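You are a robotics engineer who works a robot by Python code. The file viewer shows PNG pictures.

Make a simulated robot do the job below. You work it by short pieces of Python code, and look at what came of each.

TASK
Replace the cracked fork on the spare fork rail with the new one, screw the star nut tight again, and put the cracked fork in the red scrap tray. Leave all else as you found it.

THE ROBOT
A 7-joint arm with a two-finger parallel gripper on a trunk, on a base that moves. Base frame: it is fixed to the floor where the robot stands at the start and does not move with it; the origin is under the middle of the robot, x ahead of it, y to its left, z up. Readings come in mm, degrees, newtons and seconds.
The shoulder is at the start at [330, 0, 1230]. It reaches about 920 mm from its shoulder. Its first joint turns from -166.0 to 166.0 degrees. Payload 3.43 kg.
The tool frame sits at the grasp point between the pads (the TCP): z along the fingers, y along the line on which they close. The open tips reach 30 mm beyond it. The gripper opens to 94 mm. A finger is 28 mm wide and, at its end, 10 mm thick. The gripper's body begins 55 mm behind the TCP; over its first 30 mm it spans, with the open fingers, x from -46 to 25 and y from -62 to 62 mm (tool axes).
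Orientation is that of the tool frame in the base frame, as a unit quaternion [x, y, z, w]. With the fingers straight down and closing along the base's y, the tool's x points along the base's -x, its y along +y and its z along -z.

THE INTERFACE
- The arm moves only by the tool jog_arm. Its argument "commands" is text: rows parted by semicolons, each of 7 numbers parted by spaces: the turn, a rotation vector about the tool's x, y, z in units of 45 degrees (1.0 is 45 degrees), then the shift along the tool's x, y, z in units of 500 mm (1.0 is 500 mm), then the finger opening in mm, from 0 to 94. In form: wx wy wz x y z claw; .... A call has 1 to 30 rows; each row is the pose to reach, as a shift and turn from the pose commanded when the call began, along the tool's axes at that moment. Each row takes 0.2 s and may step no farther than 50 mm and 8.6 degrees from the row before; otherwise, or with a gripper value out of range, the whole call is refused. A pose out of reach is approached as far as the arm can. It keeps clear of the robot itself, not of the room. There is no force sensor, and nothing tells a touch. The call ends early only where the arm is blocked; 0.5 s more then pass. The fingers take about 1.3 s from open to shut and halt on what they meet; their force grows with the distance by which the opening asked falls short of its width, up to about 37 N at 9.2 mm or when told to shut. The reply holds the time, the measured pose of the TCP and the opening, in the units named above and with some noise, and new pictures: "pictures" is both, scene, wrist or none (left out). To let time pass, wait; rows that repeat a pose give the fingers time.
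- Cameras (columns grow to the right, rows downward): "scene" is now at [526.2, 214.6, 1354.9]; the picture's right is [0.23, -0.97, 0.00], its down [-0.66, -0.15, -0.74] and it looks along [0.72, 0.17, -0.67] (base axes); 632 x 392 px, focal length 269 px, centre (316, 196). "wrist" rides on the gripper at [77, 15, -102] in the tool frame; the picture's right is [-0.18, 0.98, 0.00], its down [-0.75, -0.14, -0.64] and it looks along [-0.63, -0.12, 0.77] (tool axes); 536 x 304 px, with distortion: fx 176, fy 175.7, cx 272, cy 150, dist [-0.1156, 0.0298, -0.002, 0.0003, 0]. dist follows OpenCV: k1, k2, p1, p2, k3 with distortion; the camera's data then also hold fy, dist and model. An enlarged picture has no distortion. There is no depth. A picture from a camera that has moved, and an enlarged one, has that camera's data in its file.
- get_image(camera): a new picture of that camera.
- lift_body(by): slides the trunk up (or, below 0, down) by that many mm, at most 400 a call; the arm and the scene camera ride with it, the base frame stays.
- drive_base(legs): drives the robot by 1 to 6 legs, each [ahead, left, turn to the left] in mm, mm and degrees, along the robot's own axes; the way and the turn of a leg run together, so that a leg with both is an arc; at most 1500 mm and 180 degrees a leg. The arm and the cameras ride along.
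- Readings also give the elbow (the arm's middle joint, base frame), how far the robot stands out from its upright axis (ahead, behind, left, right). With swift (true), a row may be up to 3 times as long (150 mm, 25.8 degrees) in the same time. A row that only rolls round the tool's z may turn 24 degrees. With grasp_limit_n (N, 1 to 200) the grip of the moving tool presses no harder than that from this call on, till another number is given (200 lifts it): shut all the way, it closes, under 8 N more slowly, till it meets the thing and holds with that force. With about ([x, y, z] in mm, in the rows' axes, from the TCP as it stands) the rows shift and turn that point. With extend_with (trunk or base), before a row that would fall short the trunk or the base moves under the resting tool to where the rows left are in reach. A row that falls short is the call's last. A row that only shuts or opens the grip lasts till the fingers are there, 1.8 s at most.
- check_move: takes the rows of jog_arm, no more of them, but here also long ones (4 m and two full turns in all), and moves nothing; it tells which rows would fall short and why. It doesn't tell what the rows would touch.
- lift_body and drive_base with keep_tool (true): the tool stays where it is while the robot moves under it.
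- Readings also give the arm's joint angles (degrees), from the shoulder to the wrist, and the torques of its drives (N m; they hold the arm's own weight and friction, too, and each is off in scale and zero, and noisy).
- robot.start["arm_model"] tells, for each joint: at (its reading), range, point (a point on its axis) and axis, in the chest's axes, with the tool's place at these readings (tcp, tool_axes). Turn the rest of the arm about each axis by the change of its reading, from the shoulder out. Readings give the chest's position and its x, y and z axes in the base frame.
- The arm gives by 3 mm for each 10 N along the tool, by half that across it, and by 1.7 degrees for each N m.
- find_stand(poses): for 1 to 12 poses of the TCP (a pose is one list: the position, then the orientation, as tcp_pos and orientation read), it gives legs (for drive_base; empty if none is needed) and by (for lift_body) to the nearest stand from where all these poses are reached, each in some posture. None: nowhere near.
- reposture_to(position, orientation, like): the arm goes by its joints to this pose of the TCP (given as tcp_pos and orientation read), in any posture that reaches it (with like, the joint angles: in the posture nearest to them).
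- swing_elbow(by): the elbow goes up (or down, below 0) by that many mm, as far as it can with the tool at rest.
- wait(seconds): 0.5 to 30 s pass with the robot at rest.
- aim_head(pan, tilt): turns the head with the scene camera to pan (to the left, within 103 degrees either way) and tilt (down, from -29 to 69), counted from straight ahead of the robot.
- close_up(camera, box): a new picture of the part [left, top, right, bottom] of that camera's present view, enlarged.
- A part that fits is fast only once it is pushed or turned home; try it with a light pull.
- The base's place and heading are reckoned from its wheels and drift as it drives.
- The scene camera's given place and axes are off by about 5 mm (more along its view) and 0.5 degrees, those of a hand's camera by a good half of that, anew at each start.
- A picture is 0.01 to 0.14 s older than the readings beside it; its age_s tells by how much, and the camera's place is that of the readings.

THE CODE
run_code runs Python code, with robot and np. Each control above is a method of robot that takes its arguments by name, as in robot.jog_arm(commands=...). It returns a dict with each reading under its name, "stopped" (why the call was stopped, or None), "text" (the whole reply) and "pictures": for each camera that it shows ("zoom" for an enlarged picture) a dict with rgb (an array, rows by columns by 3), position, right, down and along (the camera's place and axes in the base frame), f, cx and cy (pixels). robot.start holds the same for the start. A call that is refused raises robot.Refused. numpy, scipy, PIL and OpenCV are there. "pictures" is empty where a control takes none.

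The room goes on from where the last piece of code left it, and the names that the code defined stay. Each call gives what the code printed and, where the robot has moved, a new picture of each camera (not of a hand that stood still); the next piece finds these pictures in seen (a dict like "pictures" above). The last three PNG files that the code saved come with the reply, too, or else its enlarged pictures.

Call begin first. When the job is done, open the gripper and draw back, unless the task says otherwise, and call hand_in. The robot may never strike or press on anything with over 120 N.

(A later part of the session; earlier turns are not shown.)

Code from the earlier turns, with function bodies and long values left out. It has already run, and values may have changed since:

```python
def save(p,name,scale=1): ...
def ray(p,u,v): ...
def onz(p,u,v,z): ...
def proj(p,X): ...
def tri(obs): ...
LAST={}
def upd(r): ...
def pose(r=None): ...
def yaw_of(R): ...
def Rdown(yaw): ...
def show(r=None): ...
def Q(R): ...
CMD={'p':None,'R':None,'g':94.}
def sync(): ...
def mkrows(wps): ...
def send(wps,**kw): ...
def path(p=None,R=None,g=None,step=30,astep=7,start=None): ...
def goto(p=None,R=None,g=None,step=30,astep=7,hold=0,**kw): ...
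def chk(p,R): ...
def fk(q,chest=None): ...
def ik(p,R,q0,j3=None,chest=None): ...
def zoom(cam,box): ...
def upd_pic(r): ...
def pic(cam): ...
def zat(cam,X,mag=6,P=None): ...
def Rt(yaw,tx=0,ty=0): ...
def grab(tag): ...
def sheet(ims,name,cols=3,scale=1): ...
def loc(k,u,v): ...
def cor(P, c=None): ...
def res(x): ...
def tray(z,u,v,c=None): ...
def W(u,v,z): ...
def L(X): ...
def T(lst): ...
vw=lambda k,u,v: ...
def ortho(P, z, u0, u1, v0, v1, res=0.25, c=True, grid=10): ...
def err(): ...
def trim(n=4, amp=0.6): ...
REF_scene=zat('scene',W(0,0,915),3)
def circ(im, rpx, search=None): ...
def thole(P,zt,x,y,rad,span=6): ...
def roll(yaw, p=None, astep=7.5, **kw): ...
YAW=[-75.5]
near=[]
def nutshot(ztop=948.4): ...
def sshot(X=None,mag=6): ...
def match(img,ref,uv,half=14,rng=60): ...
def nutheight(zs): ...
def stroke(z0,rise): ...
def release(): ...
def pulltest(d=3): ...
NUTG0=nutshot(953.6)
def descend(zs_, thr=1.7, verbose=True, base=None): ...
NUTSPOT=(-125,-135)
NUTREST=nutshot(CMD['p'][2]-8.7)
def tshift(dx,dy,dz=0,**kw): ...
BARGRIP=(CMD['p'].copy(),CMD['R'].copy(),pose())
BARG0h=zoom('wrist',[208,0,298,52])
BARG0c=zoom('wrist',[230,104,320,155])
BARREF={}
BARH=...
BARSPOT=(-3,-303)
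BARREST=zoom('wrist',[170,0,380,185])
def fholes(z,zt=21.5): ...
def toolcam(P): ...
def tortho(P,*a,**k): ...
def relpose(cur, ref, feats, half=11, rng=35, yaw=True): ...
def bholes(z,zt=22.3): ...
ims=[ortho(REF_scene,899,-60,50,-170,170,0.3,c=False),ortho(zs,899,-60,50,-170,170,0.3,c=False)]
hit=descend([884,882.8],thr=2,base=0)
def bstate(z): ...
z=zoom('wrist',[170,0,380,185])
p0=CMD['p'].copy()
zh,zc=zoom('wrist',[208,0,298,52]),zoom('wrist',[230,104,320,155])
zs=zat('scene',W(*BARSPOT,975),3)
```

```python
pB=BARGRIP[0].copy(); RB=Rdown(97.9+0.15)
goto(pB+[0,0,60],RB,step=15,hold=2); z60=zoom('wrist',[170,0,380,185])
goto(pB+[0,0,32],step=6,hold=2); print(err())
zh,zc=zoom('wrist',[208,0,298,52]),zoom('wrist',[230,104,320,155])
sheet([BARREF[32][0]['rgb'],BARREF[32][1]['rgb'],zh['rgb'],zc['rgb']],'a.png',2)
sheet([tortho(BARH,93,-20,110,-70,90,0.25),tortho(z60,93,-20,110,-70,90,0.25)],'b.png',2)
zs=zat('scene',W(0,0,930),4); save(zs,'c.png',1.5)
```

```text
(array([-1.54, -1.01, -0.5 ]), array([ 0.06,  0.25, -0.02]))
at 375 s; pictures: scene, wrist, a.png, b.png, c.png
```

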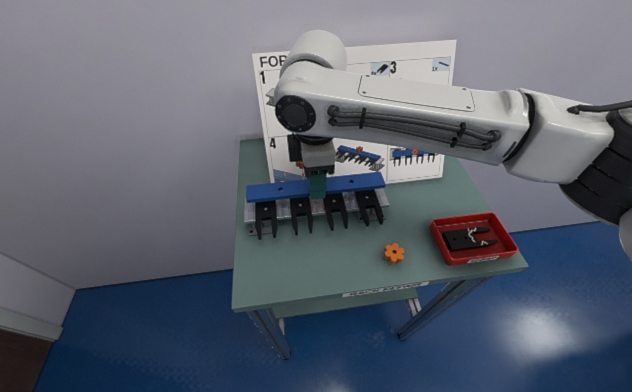

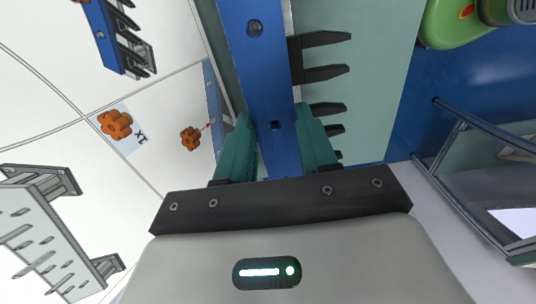

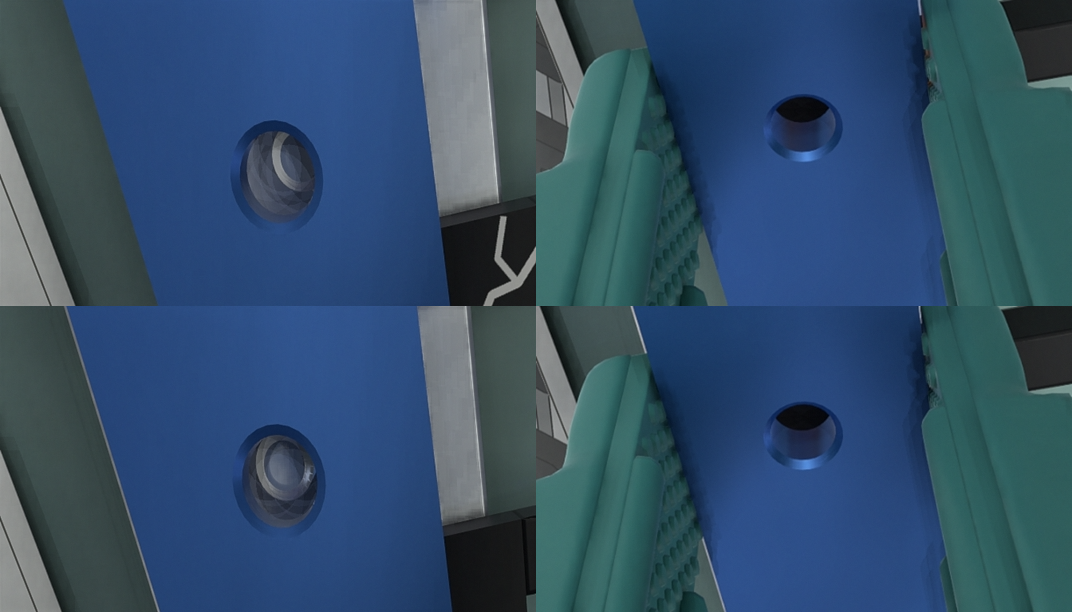

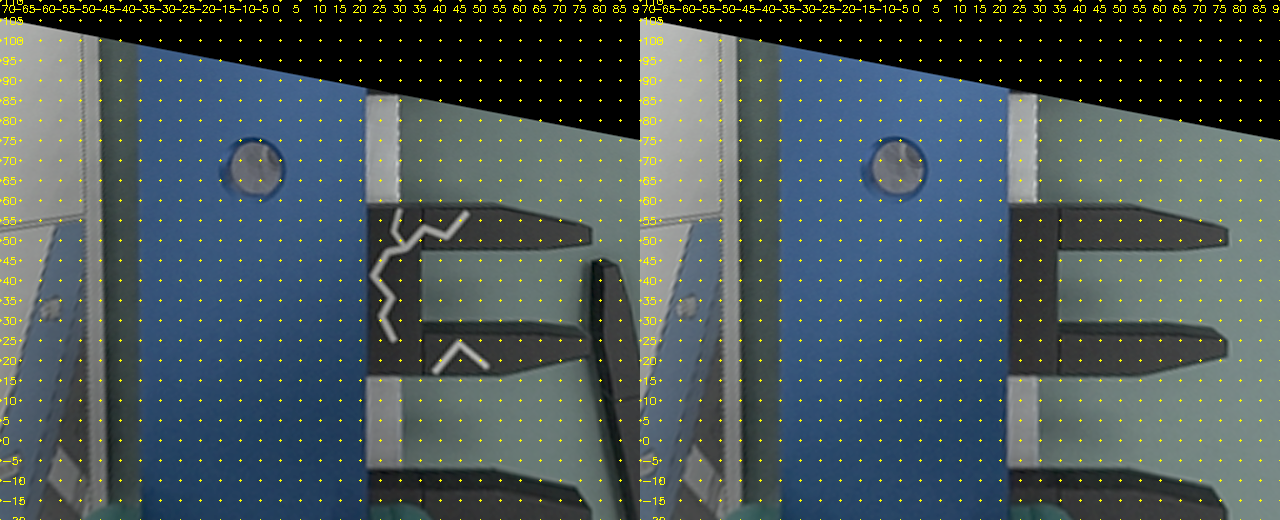

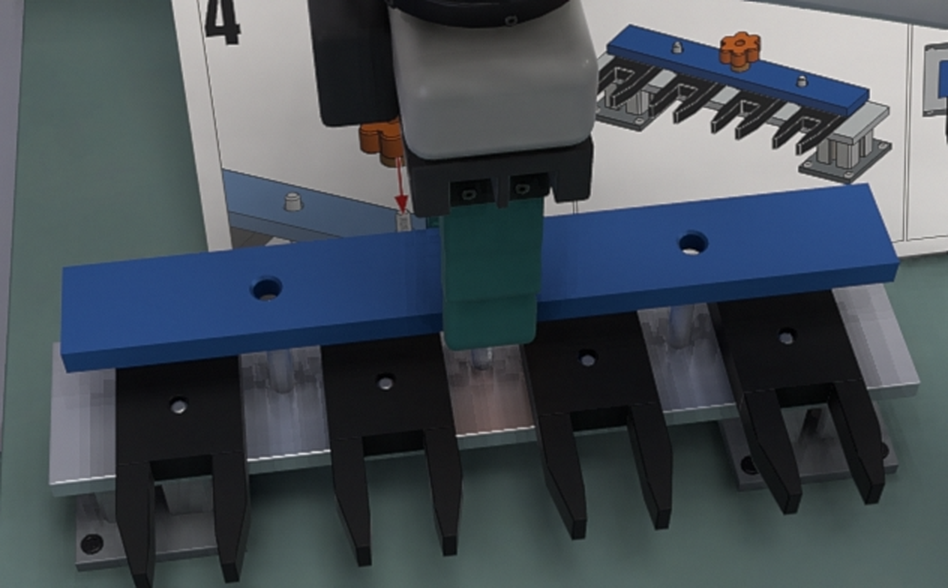

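```python
def tpt(P,u,v,zt):
    o,d=ray(cor(toolcam(P)),u,v); return (o+d*(zt-o[2])/d[2])[:2]
print('seated',tpt(BARG0h,277,182,14.8))
print('d14',tpt(BARREF[14][0],280,174,28.6),'d22',tpt(BARREF[22][0],287,166,37),'d32',tpt(BARREF[32][0],298,155,46.8),'now',tpt(zh,285,161,46.3))
sheet([tortho(BARREF[32][0],46.8,60,80,-10,10,0.04,grid=2),tortho(zh,46.3,60,80,-10,10,0.04,grid=2)],'a.png',2)
```

```text
seated [70.77  0.17]
d14 [70.77 -0.51] d22 [71.03 -0.11] d32 [71.52  0.93] now [71.23 -0.97]
at 375 s; pictures: a.png
```

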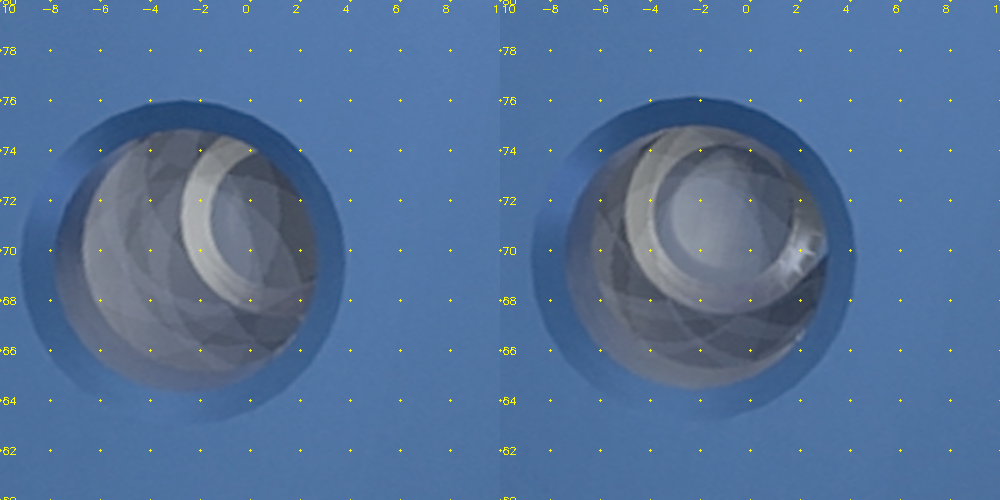

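```python
tshift(0.5,-0.8,hold=1); p=CMD['p'].copy(); zb=pB[2]; shots=[]
for d in [28,25,22.5,20,17.5,15,12,9,6,3,1,-1]:
    goto([p[0],p[1],zb+d],hold=2); e,a_=err(); print(d,'e',e,a_,'tq',np.array(LAST['joint torques'])[1:6],LAST['gripper_width'])
    if d in (22.5,15,-1) or e[2]>2.6: shots+=[zoom('wrist',[208,0,298,52])['rgb'],zoom('wrist',[230,104,320,155])['rgb']]
    if e[2]>2.6: print('resists'); break
sheet(shots+[BARG0h['rgb'],BARG0c['rgb']],'a.png',2)
zs=zat('scene',W(0,0,920),4); save(zs,'c.png',1.5)
```

```text
28 e [-0.9  -0.22 -1.  ] [ 0.06  0.25 -0.02] tq [21.55  9.53  2.25 -0.97  0.13] 35.6
25 e [-0.9   0.88 -0.6 ] [ 0.06  0.25 -0.02] tq [21.84  9.38  2.2  -1.08  0.06] 35.6
22.5 e [-0.9  -0.62 -0.3 ] [ 0.06  0.25 -0.02] tq [21.36 10.    1.48 -0.95  0.21] 35.6
20 e [-2.2   0.18 -0.6 ] [ 0.06  0.25 -0.02] tq [22.21  9.84  1.37 -1.01  0.19] 35.6
17.5 e [-1.   -1.72 -1.1 ] [-0.11  0.4   0.06] tq [21.19 10.18  1.83 -1.09  0.24] 35.6
15 e [-0.8  -0.42 -0.5 ] [-0.02  0.32  0.06] tq [21.08  9.91  1.95 -0.99  0.14] 35.6
12 e [-0.8  -0.12 -0.6 ] [-0.11  0.4   0.06] tq [21.71  9.73  1.98 -1.03  0.11] 35.6
9 e [-1.2   0.08 -0.7 ] [-0.11  0.4   0.06] tq [21.57  9.22  2.27 -0.93  0.28] 35.6
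6 e [-1.6  -0.62  0.1 ] [-0.11  0.4   0.06] tq [21.18  9.71  1.52 -0.88  0.33] 35.6
3 e [-1.4   0.28  0.1 ] [-0.02  0.32  0.06] tq [22.01  9.29  2.74 -0.92  0.17] 35.6
1 e [-1.   -1.62  0.1 ] [-0.02  0.32  0.06] tq [22.34  9.87  2.1  -1.03  0.19] 35.6
-1 e [-1.9   0.28  1.  ] [-0.02  0.32  0.06] tq [19.87  8.26  2.12 -0.48  0.14] 35.6
at 384 s; pictures: scene, wrist, a.png, c.png
```

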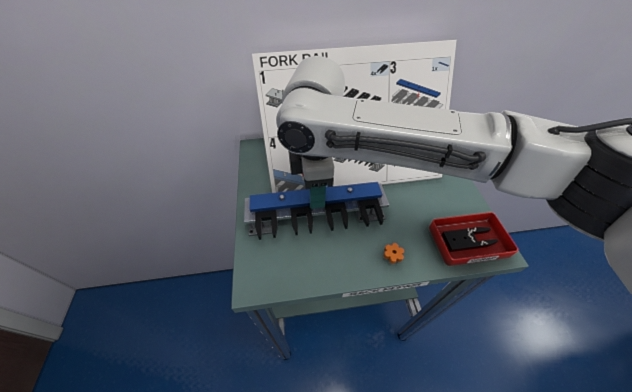

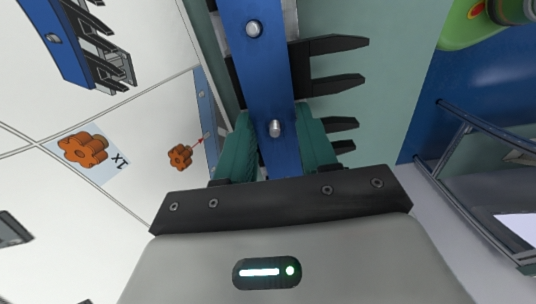

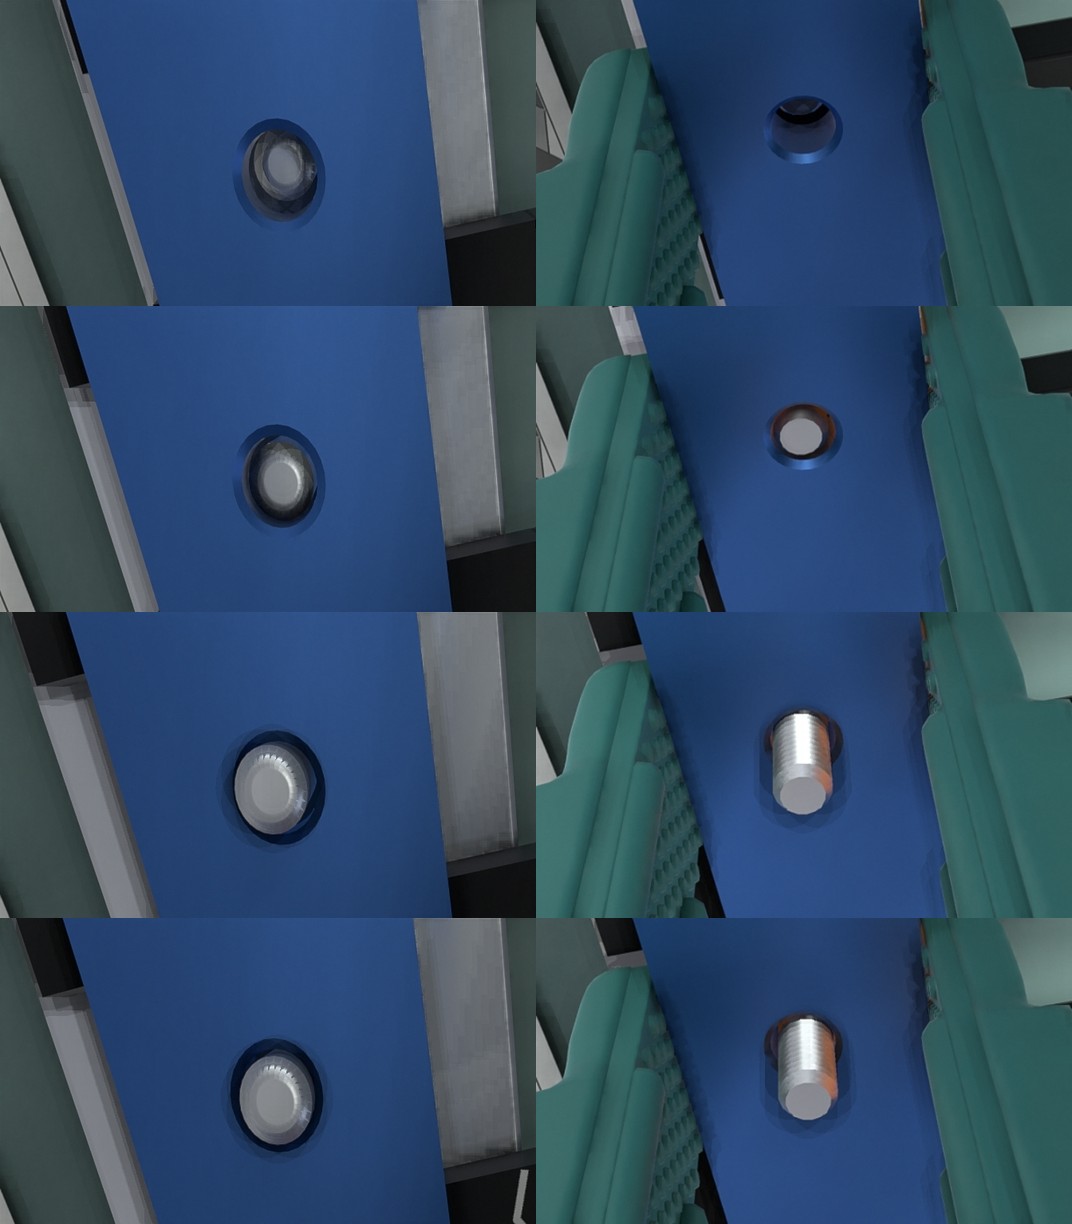

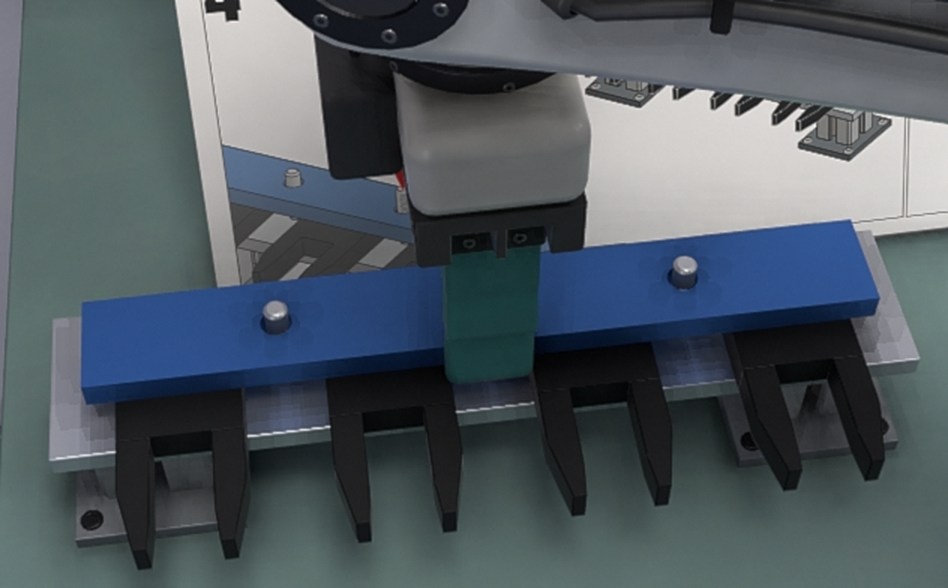

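```python
goto([p[0],p[1],zb+0.3],hold=1); goto(g=54); goto(hold=1)
goto([p[0],p[1],zb+40],step=6,hold=1); goto([p[0],p[1],1010],step=15)
YAW[0]=98.05
roll(44.5,W(*NUTSPOT,1010),hold=1); goto(W(*NUTSPOT,925),g=56,step=15,hold=2); print(err())
z=zoom('wrist',[208,60,342,168]); print(np.array(thole(z,CMD['p'][2]-876.3,0,0,4.5,7),float))
goto(W(*NUTSPOT,885),step=6,hold=2); print(err())
z=zoom('wrist',[208,92,342,168]); 
for nm,zz in dict(now=z,rest=NUTREST[0],grip0=NUTG0[0]).items(): print(nm,np.array(thole(zz,8.7,0,0,4.5,7),float))
sheet([tortho(NUTG0[0],8.7,-25,25,-30,30,0.1),tortho(z,8.7,-25,25,-30,30,0.1)],'a.png',2)
```

```text
(array([-2.66, -1.18,  1.2 ]), array([-0.04,  0.11,  0.17]))
[-2.4 -1.5  4.4  0.8]
(array([-2.16, -0.38,  0.8 ]), array([0.06, 0.15, 0.17]))
now [-1.9  -2.1   4.4   0.76]
rest [-1.4  -0.3   4.4   0.76]
grip0 [-1.1  -0.3   4.3   0.66]
at 394 s; pictures: scene, wrist, a.png
```

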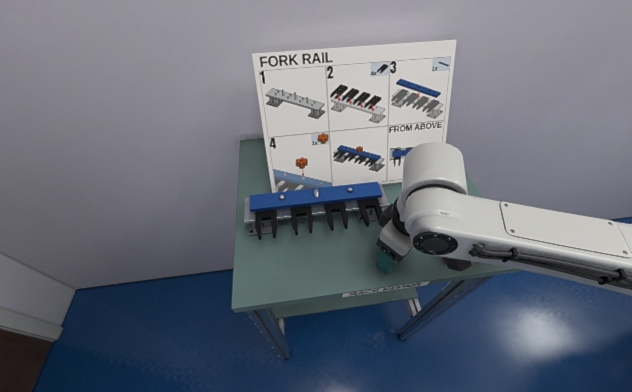

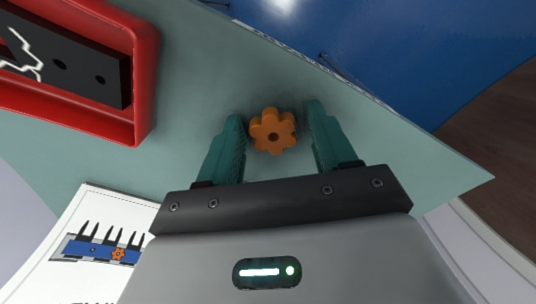

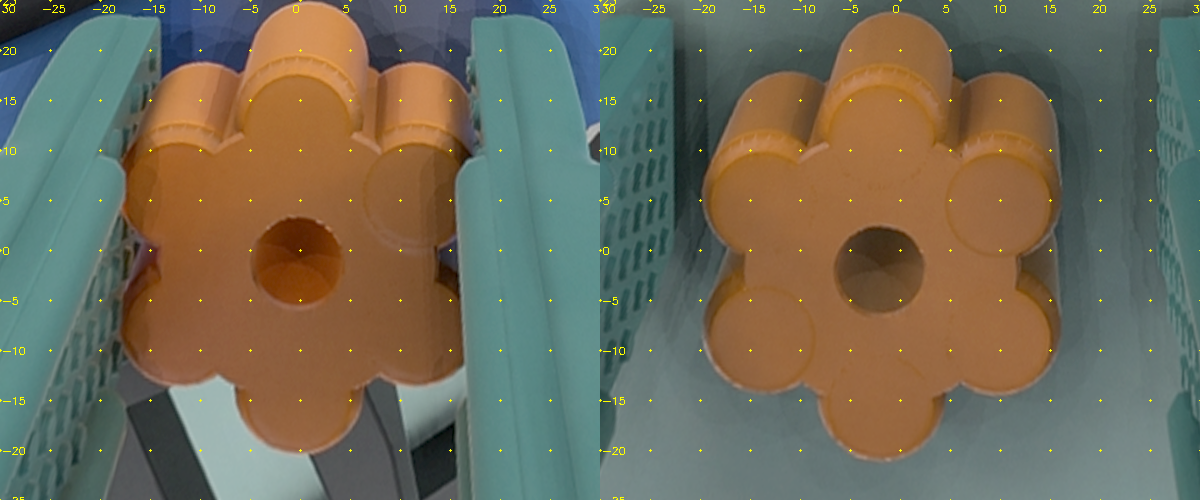

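```python
hs=np.array([thole(n[1],9.5,0,0,4.5,7) for n in near],float); print(hs,hs.mean(0))
AX=hs.mean(0)[:2]
h=np.array(thole(z,9.2,0,0,4.5,7),float); print(h)
tshift(h[0]-AX[0],h[1]-AX[1],0.5,hold=2); z=zoom('wrist',[208,92,342,168]); print(np.array(thole(z,8.7,0,0,4.5,7),float),err())
goto(g=0); goto(hold=1); show(); NGZ=pose()[0][2]
z=zoom('wrist',[208,92,342,168]); print(np.array(thole(z,8.7,0,0,4.5,7),float))
p0=CMD['p'].copy(); goto(p0+[0,0,10],step=4,hold=1); goto(p0+[0,0,125],step=15,hold=1)
roll(224.5,W(0,0,1005),hold=2); show(); print(err())
NH=zoom('wrist',[208,92,342,168]); print(np.array(thole(NH,8.7,0,0,4.5,7),float))
z=zoom('wrist',[200,60,350,170]); save(z,'a.png',2)
```

```text
[[-2.5   0.    4.5   0.77]
 [-0.4  -0.7   4.4   0.77]
 [ 0.2  -0.8   4.4   0.78]
 [-1.1   0.1   4.3   0.75]] [-0.95 -0.35  4.4   0.77]
[-2.3  -2.1   4.4   0.77]
[-1.4   0.1   4.4   0.78] (array([-2.15, -0.88,  0.8 ]), array([0.06, 0.15, 0.17]))
t 396.2 p [881.8  44.4 885.4] yaw 44.67 z-axis [-0.0026, 0.0011, -1.0] w 35.5 stop None
   q [51.5, 71.4, -103.8, 125.2, 67.2, -90.0, 31.1] tq [0.18, 15.62, 7.65, 3.34, -0.88, 0.18, -0.07]
[-1.6  -0.4   4.5   0.68]
t 405.8 p [ 985.9  197.1 1004.2] yaw -135.59 z-axis [-0.0074, -0.003, -1.0] w 35.5 stop None
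   q [21.8, 85.7, -89.8, 99.9, 86.1, -91.2, -146.4] tq [0.47, 21.49, 8.98, 0.58, -0.9, 0.04, 0.04]
(array([-0.3,  0.3, -0.8]), array([-0.17,  0.42, -0.09]))
[-1.6  -0.2   4.3   0.77]
at 406 s; pictures: scene, wrist, a.png
```

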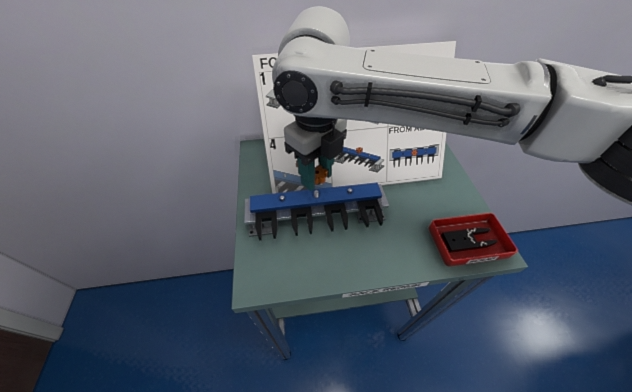

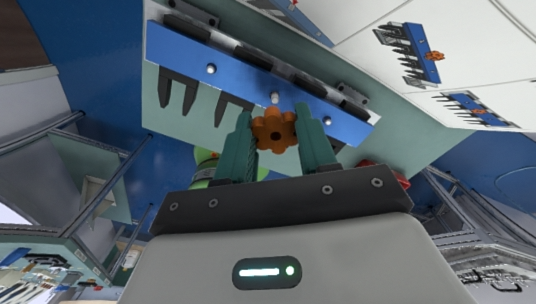

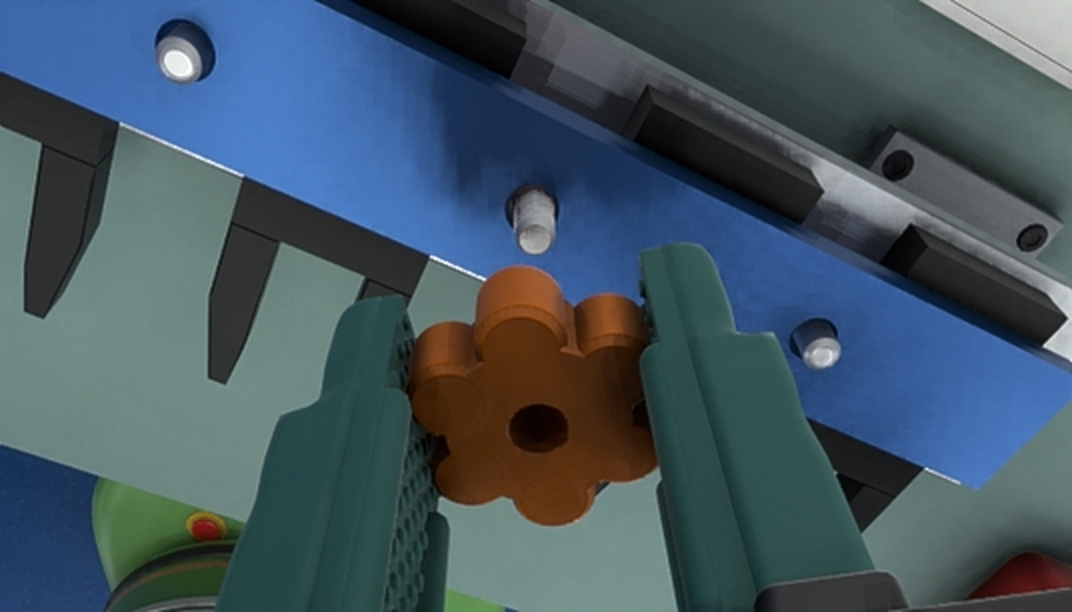

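```python
roll(164.5,W(0,0,990),hold=1); goto(W(0,0,977),step=5,hold=2); print(err())
def pinsview():
    P=pic('wrist'); out=[]
    for X in (W(0,70,929.4),W(0,-70,929.4)):
        zz=zat('wrist',X,6,P); out.append(zz)
    return out
pv=pinsview(); ims=[]
for zz,X in zip(pv,(W(0,70,929.4),W(0,-70,929.4))):
    t=CMD['R'].T@(X-CMD['p']); print(t); x0,y0=int(round(t[0])),int(round(t[1]))
    ims.append(tortho(zz,t[2],x0-10,x0+10,y0-10,y0+10,0.04,grid=2))
sheet(ims,'a.png',2); save(pic('wrist'),'b.png',2)
zs=sshot(); print(nutheight(zs)); save(zs,'c.png',1.5)
```

```text
(array([-1.2, -0.1, -0.1]), array([-0.08,  0.24,  0.33]))
[-27.93 -64.18  47.6 ]
[27.93 64.18 47.6 ]
(962.0, 0.03, [0.97, 0.97, 0.96])
at 409 s; pictures: scene, wrist, a.png, b.png, c.png
```

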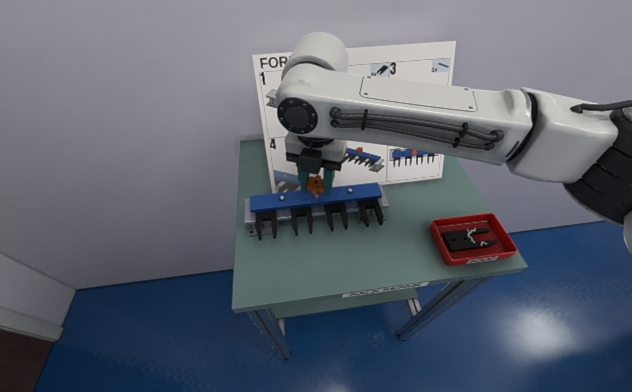

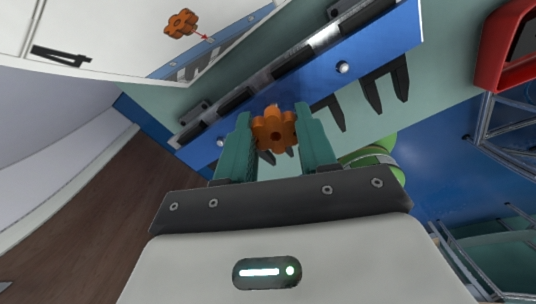

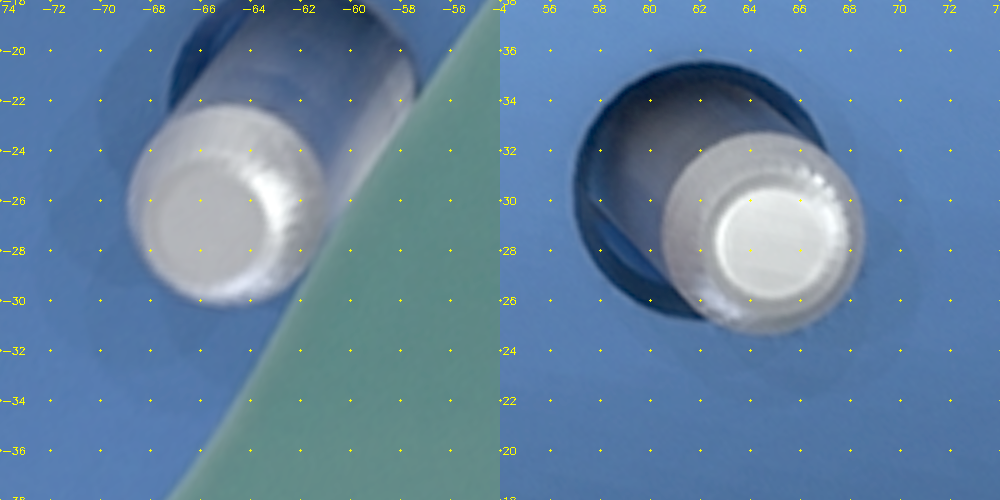

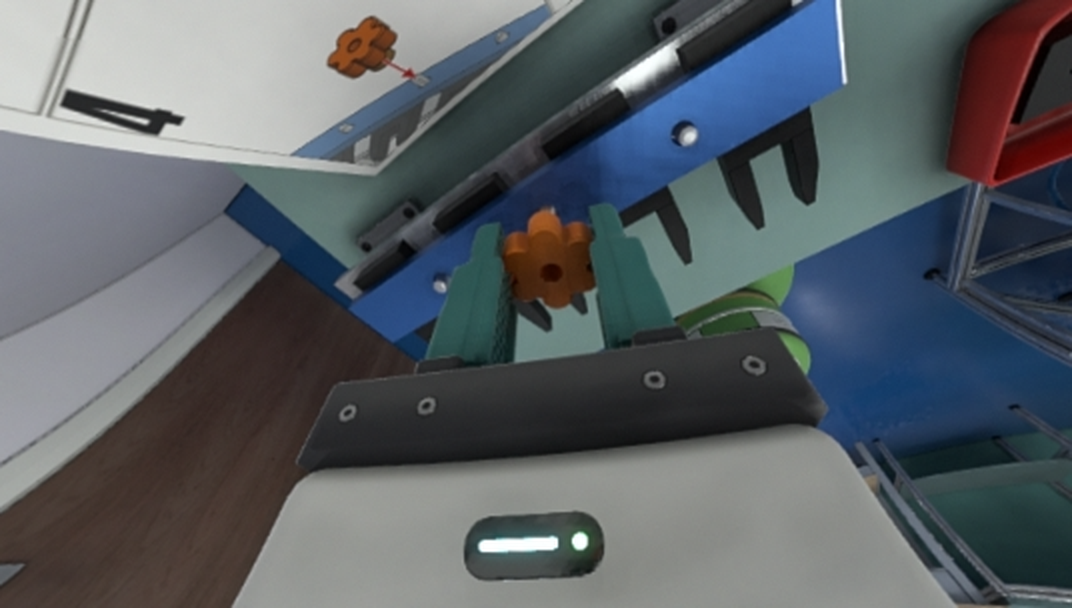

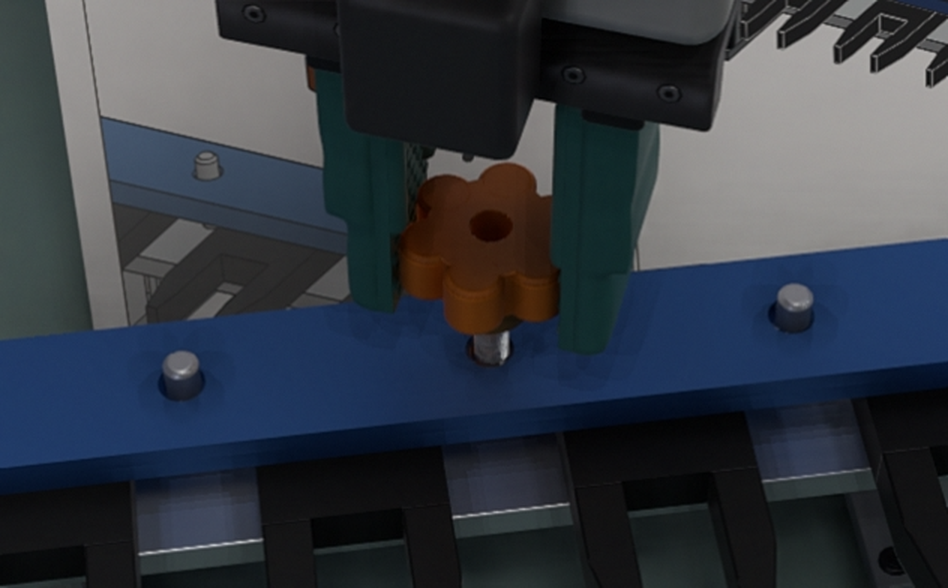

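```python
tshift(2.8,-0.4,hold=2); p=CMD['p'].copy()
for zc_ in [975,973,971,969,967,965,963.5,962,960.5]:
    goto([p[0],p[1],zc_],hold=2); e,a_=err(); zs=sshot(); g_=nutheight(zs)
    print(zc_,'e',e,a_,'tq',np.array(LAST['joint torques'])[1:6],'gauge',g_[:2],'expected %.1f'%(951.1+zc_-962.3))
    if e[2]>2.4: print('resists'); break
save(zs,'a.png',1.5); z=zoom('wrist',[208,92,342,168]); sheet([NUTG0[0]['rgb'],z['rgb']],'b.png',2,1.4)
```

```text
975 e [-1.51 -0.24 -0.8 ] [-0.08  0.24  0.33] tq [20.47  9.1   1.44 -1.05  0.28] gauge (963.45, 0.06) expected 963.8
973 e [-0.91 -0.84  0.5 ] [-0.08  0.24  0.33] tq [21.03  8.99  1.3  -0.94  0.19] gauge (962.04, 0.22) expected 961.8
971 e [-0.81  0.46  0.1 ] [-0.08  0.24  0.33] tq [20.64  8.7   1.89 -1.02  0.16] gauge (960.77, 0.24) expected 959.8
969 e [-0.81  0.56 -0.3 ] [-0.08  0.24  0.33] tq [20.2   8.5   1.39 -1.    0.22] gauge (957.23, -0.76) expected 957.8
967 e [-2.41  0.36  0.2 ] [0.02 0.11 0.33] tq [20.38  8.54  1.9  -0.96  0.19] gauge (955.6, -0.45) expected 955.8
965 e [-2.41 -0.24 -0.2 ] [-0.08  0.24  0.33] tq [20.22  9.49  1.4  -0.85  0.19] gauge (952.78, -0.52) expected 953.8
963.5 e [-1.41  0.46 -0.3 ] [-0.08  0.24  0.33] tq [20.03  8.9   1.55 -0.94  0.14] gauge (951.63, -0.39) expected 952.3
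962 e [-1.01 -0.04 -0.4 ] [0.02 0.11 0.33] tq [20.33  8.27  0.67 -0.94  0.03] gauge (950.9, -0.03) expected 950.8
960.5 e [-1.01 -0.04  1.1 ] [0.02 0.11 0.33] tq [19.74  6.68  0.62 -0.93 -0.17] gauge (950.9, -0.05) expected 949.3
at 416 s; pictures: scene, wrist, a.png, b.png
```

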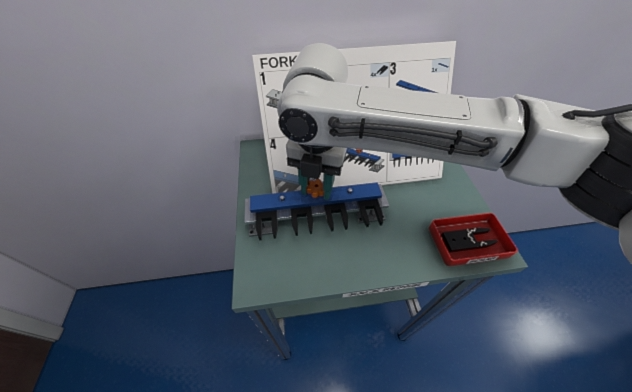

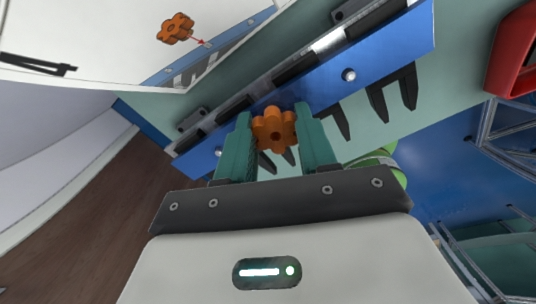

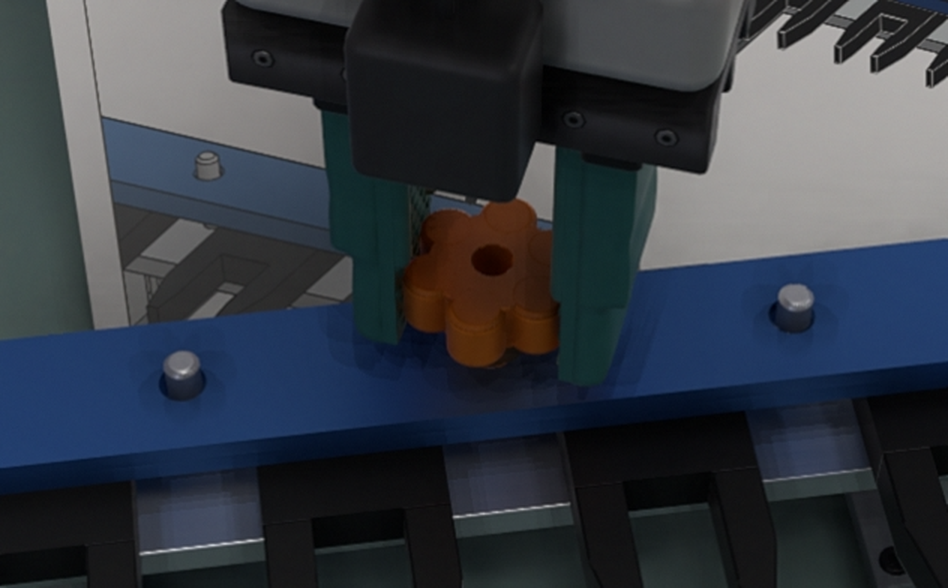

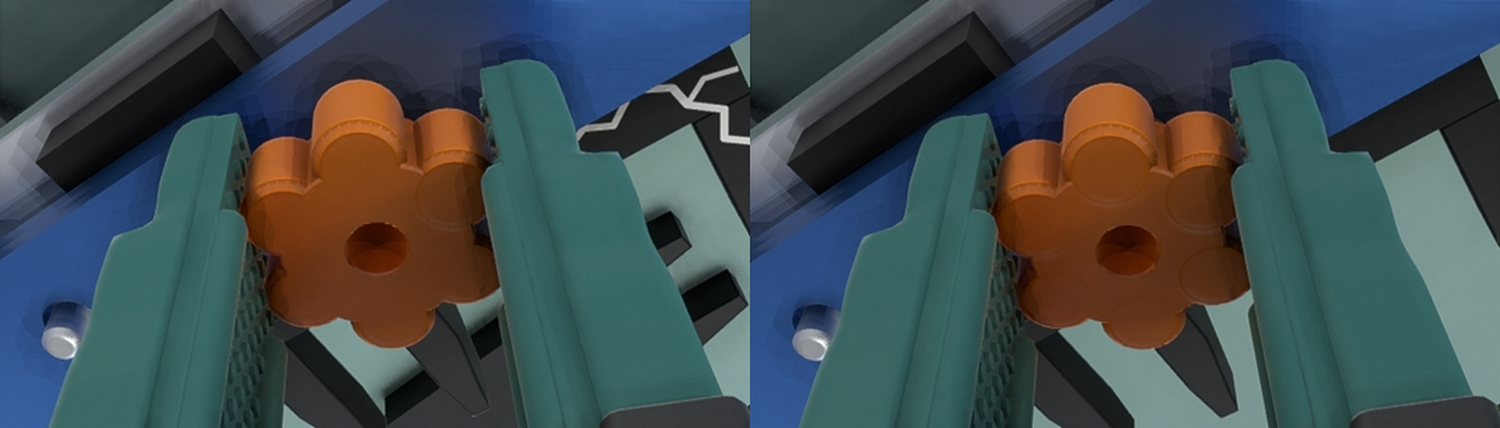

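```python
NXY=CMD['p'][:2].copy()+np.array([-0.3,0])
def NPz(z): return np.array([NXY[0],NXY[1],z])
IN=[0]
for y in [104.5,44.5,-15.5,-75.5]:
    IN[0]+=60; roll(y,NPz(960.7-IN[0]/360*1.25),hold=1); e,a_=err(); print(y,'e',e,a_,'tq',LAST['joint torques'],LAST['gripper_width'])
goto(NPz(961.5),hold=1); print('free?',pulltest(3))
goto(g=54); goto(hold=1); roll(164.5,hold=1); zs=sshot(); print(IN,nutheight(zs)); save(zs,'a.png',1.5)
z=zoom('wrist',[208,92,342,168]); print(np.array(thole(z,8.7,0,0,4.5,7),float))
```

```text
104.5 e [-1.71 -1.04  0.81] [0.16 0.02 0.61] tq [0.75, 18.17, 6.86, 0.21, -1.05, 0.16, -0.01] 35.5
44.5 e [-4.11 -0.54  1.62] [0.06 0.15 0.78] tq [0.58, 19.65, 8.61, 0.69, -1.21, 0.13, 0.04] 35.5
-15.5 e [-4.21 -0.24  1.62] [0.02 0.11 0.33] tq [1.96, 19.69, 8.12, 0.61, -1.77, 0.25, -0.02] 35.5
-75.5 e [-1.31  2.06  1.93] [0.   0.   0.61] tq [2.36, 19.92, 7.66, 1.73, -1.54, -0.27, 0.07] 35.5
pull: rose 0.1 dtq [ 1.3   1.93  0.67  1.73 -0.23 -0.4  -0.11]
free? False
[240] (950.03, -0.11, [0.97, 0.96, 0.98])
[-1.1  -1.    4.3   0.73]
at 434 s; pictures: scene, wrist, a.png
```

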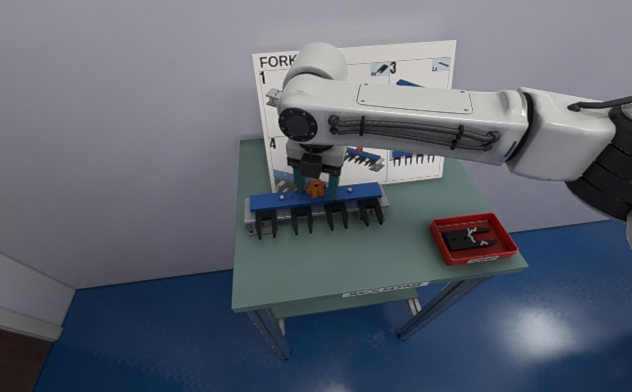

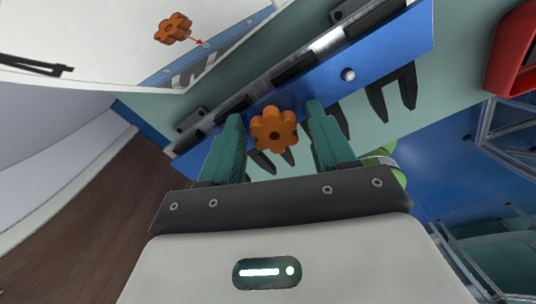

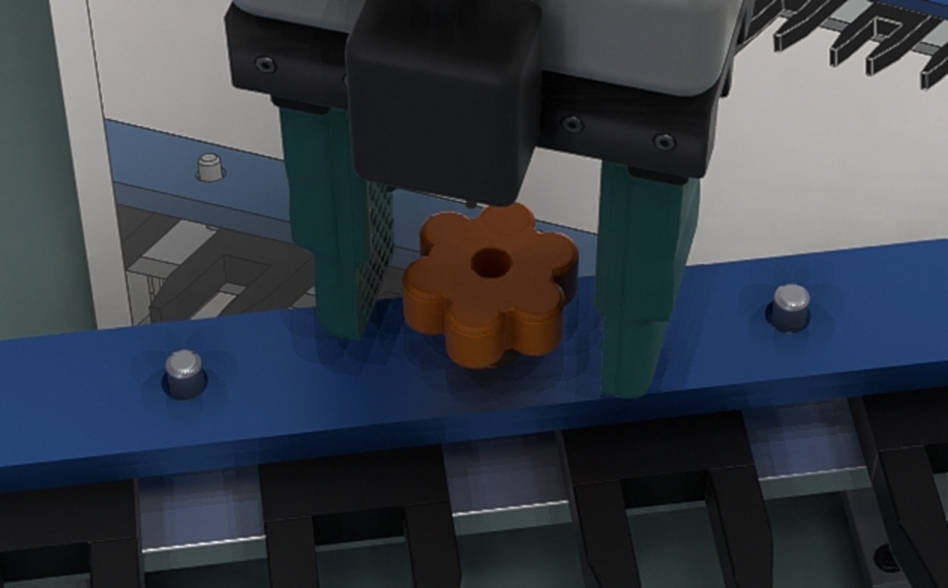

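```python
NXY=NXY+np.array([-1.2,0.3]); g_now=950.03
for i in range(3):
    z0=g_now+11.0
    roll(224.5,NPz(z0),hold=2); goto(g=0); goto(hold=1); w=LAST['gripper_width']
    ok=True
    for k,y in enumerate([124.5,24.5,-75.5]):
        r=roll(y,NPz(z0-0.35*(k+1)),hold=1); e,a_=err(); IN[0]+=100; print(' ',y,'e',e,a_,'tq',LAST['joint torques'],w,LAST['gripper_width'])
        if r['stopped'] or abs(a_[2])>2: ok=False; break
    if not ok: break
    goto(g=54); goto(hold=1); roll(164.5,hold=1); zs=sshot(); g_=nutheight(zs); print(IN,g_); g_now=g_[0]
save(zs,'a.png',1.5); show(); print(LAST['trunk travel left (down, up)'])
```

```text
124.5 e [-2.51  0.96 -0.78] [0.11 0.2  0.22] tq [1.17, 21.15, 8.49, 1.84, -0.7, -0.78, 0.11] 35.2 35.2
  24.5 e [-0.61 -0.04 -0.03] [ 0.36 -0.04  0.1 ] tq [0.11, 19.68, 6.98, 3.32, 0.15, -0.8, 0.09] 35.2 35.2
  -75.5 e [-0.31 -0.24 -0.38] [-0.07 -0.09 -0.12] tq [-0.82, 19.47, 8.33, 4.26, -0.29, 0.48, 0.01] 35.2 35.2
[540] (948.95, -0.14, [0.97, 0.97, 0.98])
  124.5 e [-1.41  0.46  0.1 ] [0.26 0.25 0.22] tq [0.37, 21.64, 9.67, 1.22, -1.39, 0.18, 0.04] 35.2 35.2
  24.5 e [ 0.09 -0.34 -0.35] [0.11 0.02 0.21] tq [1.5, 19.68, 8.76, 1.99, -0.39, -0.66, 0.02] 35.2 35.2
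  -75.5 e [-1.61 -0.94  0.5 ] [-0.16 -0.02  0.04] tq [-1.36, 19.89, 8.64, 4.91, -0.69, 0.33, 0.02] 35.2 35.2
[840] (948.06, -0.16, [0.97, 0.96, 0.98])
  124.5 e [-1.61  0.56  0.19] [ 0.15  0.05 -0.14] tq [0.99, 20.44, 8.65, 1.59, -0.56, -0.84, 0.06] 35.7 35.7
  24.5 e [-1.21  0.46  0.14] [0.11 0.02 0.1 ] tq [-0.27, 19.37, 8.73, 2.67, -0.21, -0.08, -0.02] 35.7 35.7
  -75.5 e [-1.01 -0.94 -0.41] [-0.07 -0.09  0.29] tq [-1.38, 20.13, 8.96, 4.29, -0.19, -0.03, 0.06] 35.7 35.7
[1140] (947.04, -0.13, [0.97, 0.96, 0.97])
t 499.8 p [984.4 196.7 958.2] yaw 164.48 z-axis [-0.0025, -0.0037, -1.0] w 54.0 stop None
   q [21.6, 83.8, -94.3, 99.1, 83.3, -87.0, -86.7] tq [0.54, 20.96, 9.37, 0.59, -0.84, 0.06, 0.02]
[-428.0, 182.0]
at 500 s; pictures: scene, wrist, a.png
```

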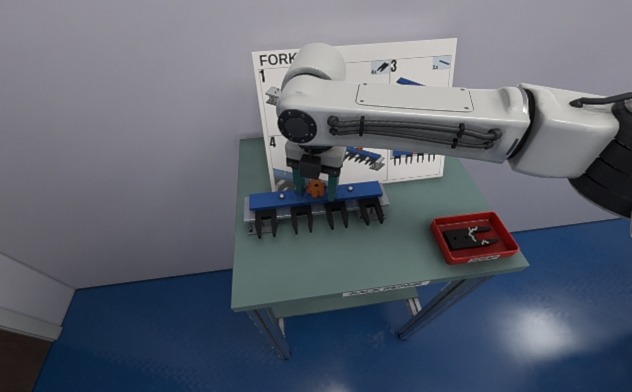

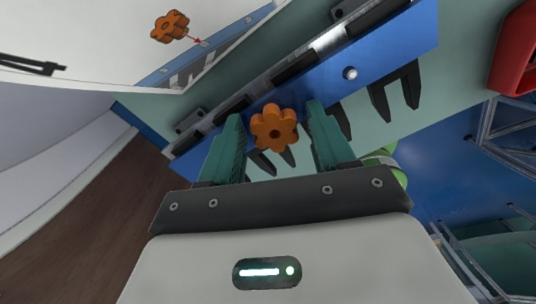

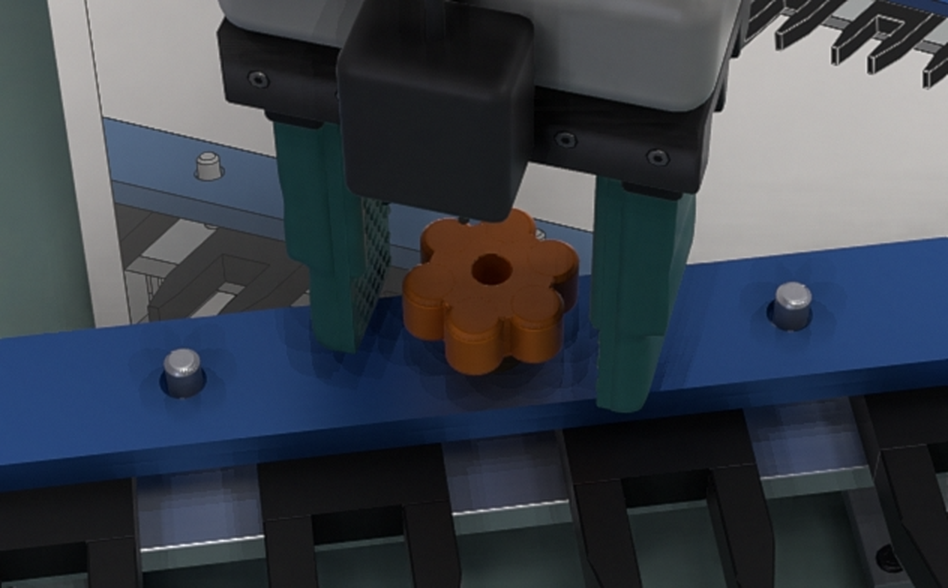

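```python
z0=g_now+11.0
roll(224.5,NPz(z0),hold=2); goto(g=0); goto(hold=1); ok=True
for y in [164.5,104.5,74.5,44.5,24.5,4.5,-15.5]:
    dy=YAW[0]-y; r=roll(y,CMD['p']-[0,0,dy/360*1.25],astep=6,hold=1); e,a_=err(); IN[0]+=dy; print(IN,y,'lag %.2f'%a_[2],'tq7',LAST['joint torques'][6],LAST['gripper_width'])
    if r['stopped'] or abs(a_[2])>1.5: ok=False; break
if ok:
    goto(g=54); goto(hold=1); roll(164.5,hold=1); zs=sshot(); g_=nutheight(zs); print(IN,g_); g_now=g_[0]
    goto(NPz(g_now+11.2),hold=1); goto(g=0); goto(hold=1)
    for k in range(1,19):
        y=164.5-5*k; r=roll(y,CMD['p']-[0,0,5/360*1.25],astep=2.5,hold=2); e,a_=err(); IN[0]+=5
        print(IN,y,'lag %.2f'%a_[2],'tq7',LAST['joint torques'][6],LAST['gripper_width'])
        if r['stopped'] or abs(a_[2])>1.5 or abs(LAST['joint torques'][6])>0.6: break
z=zoom('wrist',[208,92,342,168]); save(z,'a.png',1.5)
```

```text
[1200.0] 164.5 lag 0.33 tq7 0.06 35.4
[1260.0] 104.5 lag 0.13 tq7 0.1 35.4
[1290.0] 74.5 lag 0.23 tq7 0.04 35.4
[1320.0] 44.5 lag 0.06 tq7 -0.07 35.4
[1340.0] 24.5 lag 0.10 tq7 -0.04 35.4
[1360.0] 4.5 lag 0.43 tq7 0.02 35.4
[1380.0] -15.5 lag 0.21 tq7 -0.05 35.4
[1380.0] (946.23, -0.11, [0.96, 0.96, 0.97])
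[1385.0] 159.5 lag 0.35 tq7 -0.06 35.0
[1390.0] 154.5 lag 0.32 tq7 0.04 35.0
[1395.0] 149.5 lag 0.37 tq7 -0.06 35.0
[1400.0] 144.5 lag 0.33 tq7 0.02 35.0
[1405.0] 139.5 lag 0.37 tq7 0.05 35.0
[1410.0] 134.5 lag 0.47 tq7 0.04 35.0
[1415.0] 129.5 lag 0.34 tq7 0.07 35.0
[1420.0] 124.5 lag 0.32 tq7 0.12 35.0
[1425.0] 119.5 lag 0.40 tq7 0.05 35.0
[1430.0] 114.5 lag 0.41 tq7 0.07 35.0
[1435.0] 109.5 lag 0.54 tq7 0.13 35.0
[1440.0] 104.5 lag 0.36 tq7 0.17 35.0
[1445.0] 99.5 lag 0.48 tq7 0.12 35.0
[1450.0] 94.5 lag 0.28 tq7 0.17 35.0
[1455.0] 89.5 lag 0.66 tq7 0.12 35.0
[1460.0] 84.5 lag 0.56 tq7 0.23 35.0
[1465.0] 79.5 lag 0.36 tq7 0.18 35.0
[1470.0] 74.5 lag 0.71 tq7 0.15 35.0
at 540 s; pictures: scene, wrist, a.png
```

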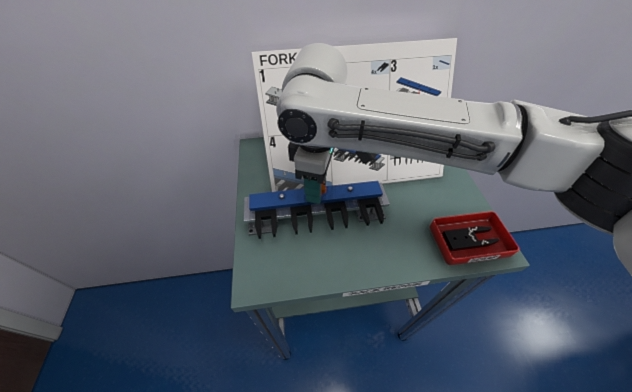

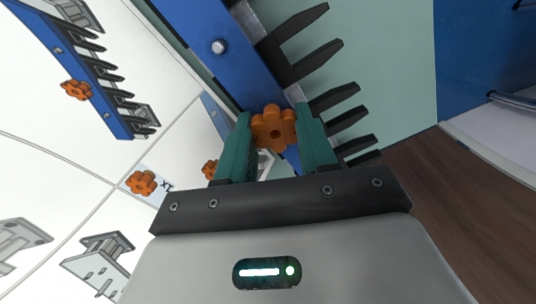

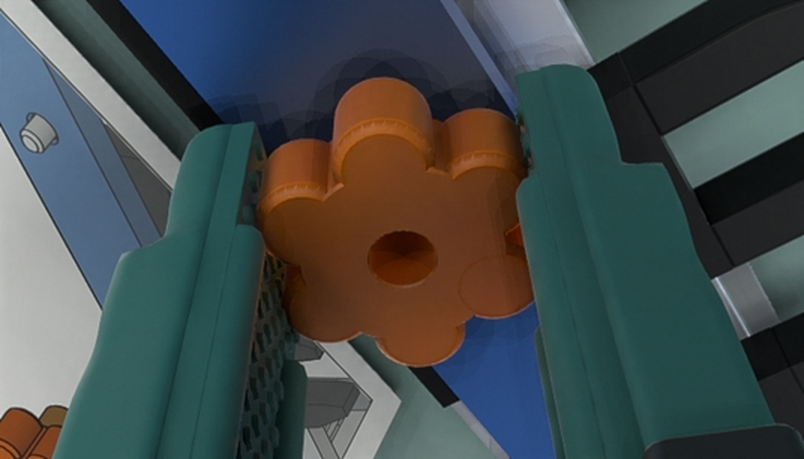

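```python
for k in range(1,25):
    y=YAW[0]-4; r=roll(y,CMD['p']-[0,0,4/360*1.25],astep=2,hold=2); e,a_=err(); IN[0]+=4
    print(IN,y,'lag %.2f'%a_[2],'tq7',LAST['joint torques'][6],LAST['gripper_width'])
    if r['stopped'] or abs(a_[2])>1.7 or abs(LAST['joint torques'][6])>0.7 or LAST['gripper_width']>36.2: break
z=zoom('wrist',[208,92,342,168]); save(z,'a.png',1.5); save({'rgb':tortho(z,8.7,-25,25,-30,30,0.1)},'b.png')
```

```text
[1474.0] 70.5 lag 0.54 tq7 0.22 35.0
[1478.0] 66.5 lag 0.50 tq7 0.22 35.0
[1482.0] 62.5 lag 0.43 tq7 0.18 35.0
[1486.0] 58.5 lag 0.58 tq7 0.18 35.0
[1490.0] 54.5 lag 0.53 tq7 0.26 35.0
[1494.0] 50.5 lag 0.68 tq7 0.27 35.0
[1498.0] 46.5 lag 0.68 tq7 0.26 35.0
[1502.0] 42.5 lag 0.93 tq7 0.33 35.0
[1506.0] 38.5 lag 0.76 tq7 0.29 35.0
[1510.0] 34.5 lag 0.78 tq7 0.3 35.0
[1514.0] 30.5 lag 0.71 tq7 0.31 35.0
[1518.0] 26.5 lag 0.68 tq7 0.38 35.0
[1522.0] 22.5 lag 0.93 tq7 0.23 35.0
[1526.0] 18.5 lag 0.95 tq7 0.38 35.0
[1530.0] 14.5 lag 1.13 tq7 0.33 35.0
[1534.0] 10.5 lag 1.09 tq7 0.37 35.0
[1538.0] 6.5 lag 0.84 tq7 0.37 35.0
[1542.0] 2.5 lag 1.05 tq7 0.42 35.0
[1546.0] -1.5 lag 0.93 tq7 0.41 35.0
[1550.0] -5.5 lag 1.03 tq7 0.46 35.0
[1554.0] -9.5 lag 1.12 tq7 0.4 35.0
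[1558.0] -13.5 lag 1.21 tq7 0.49 35.0
[1562.0] -17.5 lag 1.29 tq7 0.48 35.0
[1566.0] -21.5 lag 1.11 tq7 0.53 35.0
at 562 s; pictures: scene, wrist, a.png, b.png
```

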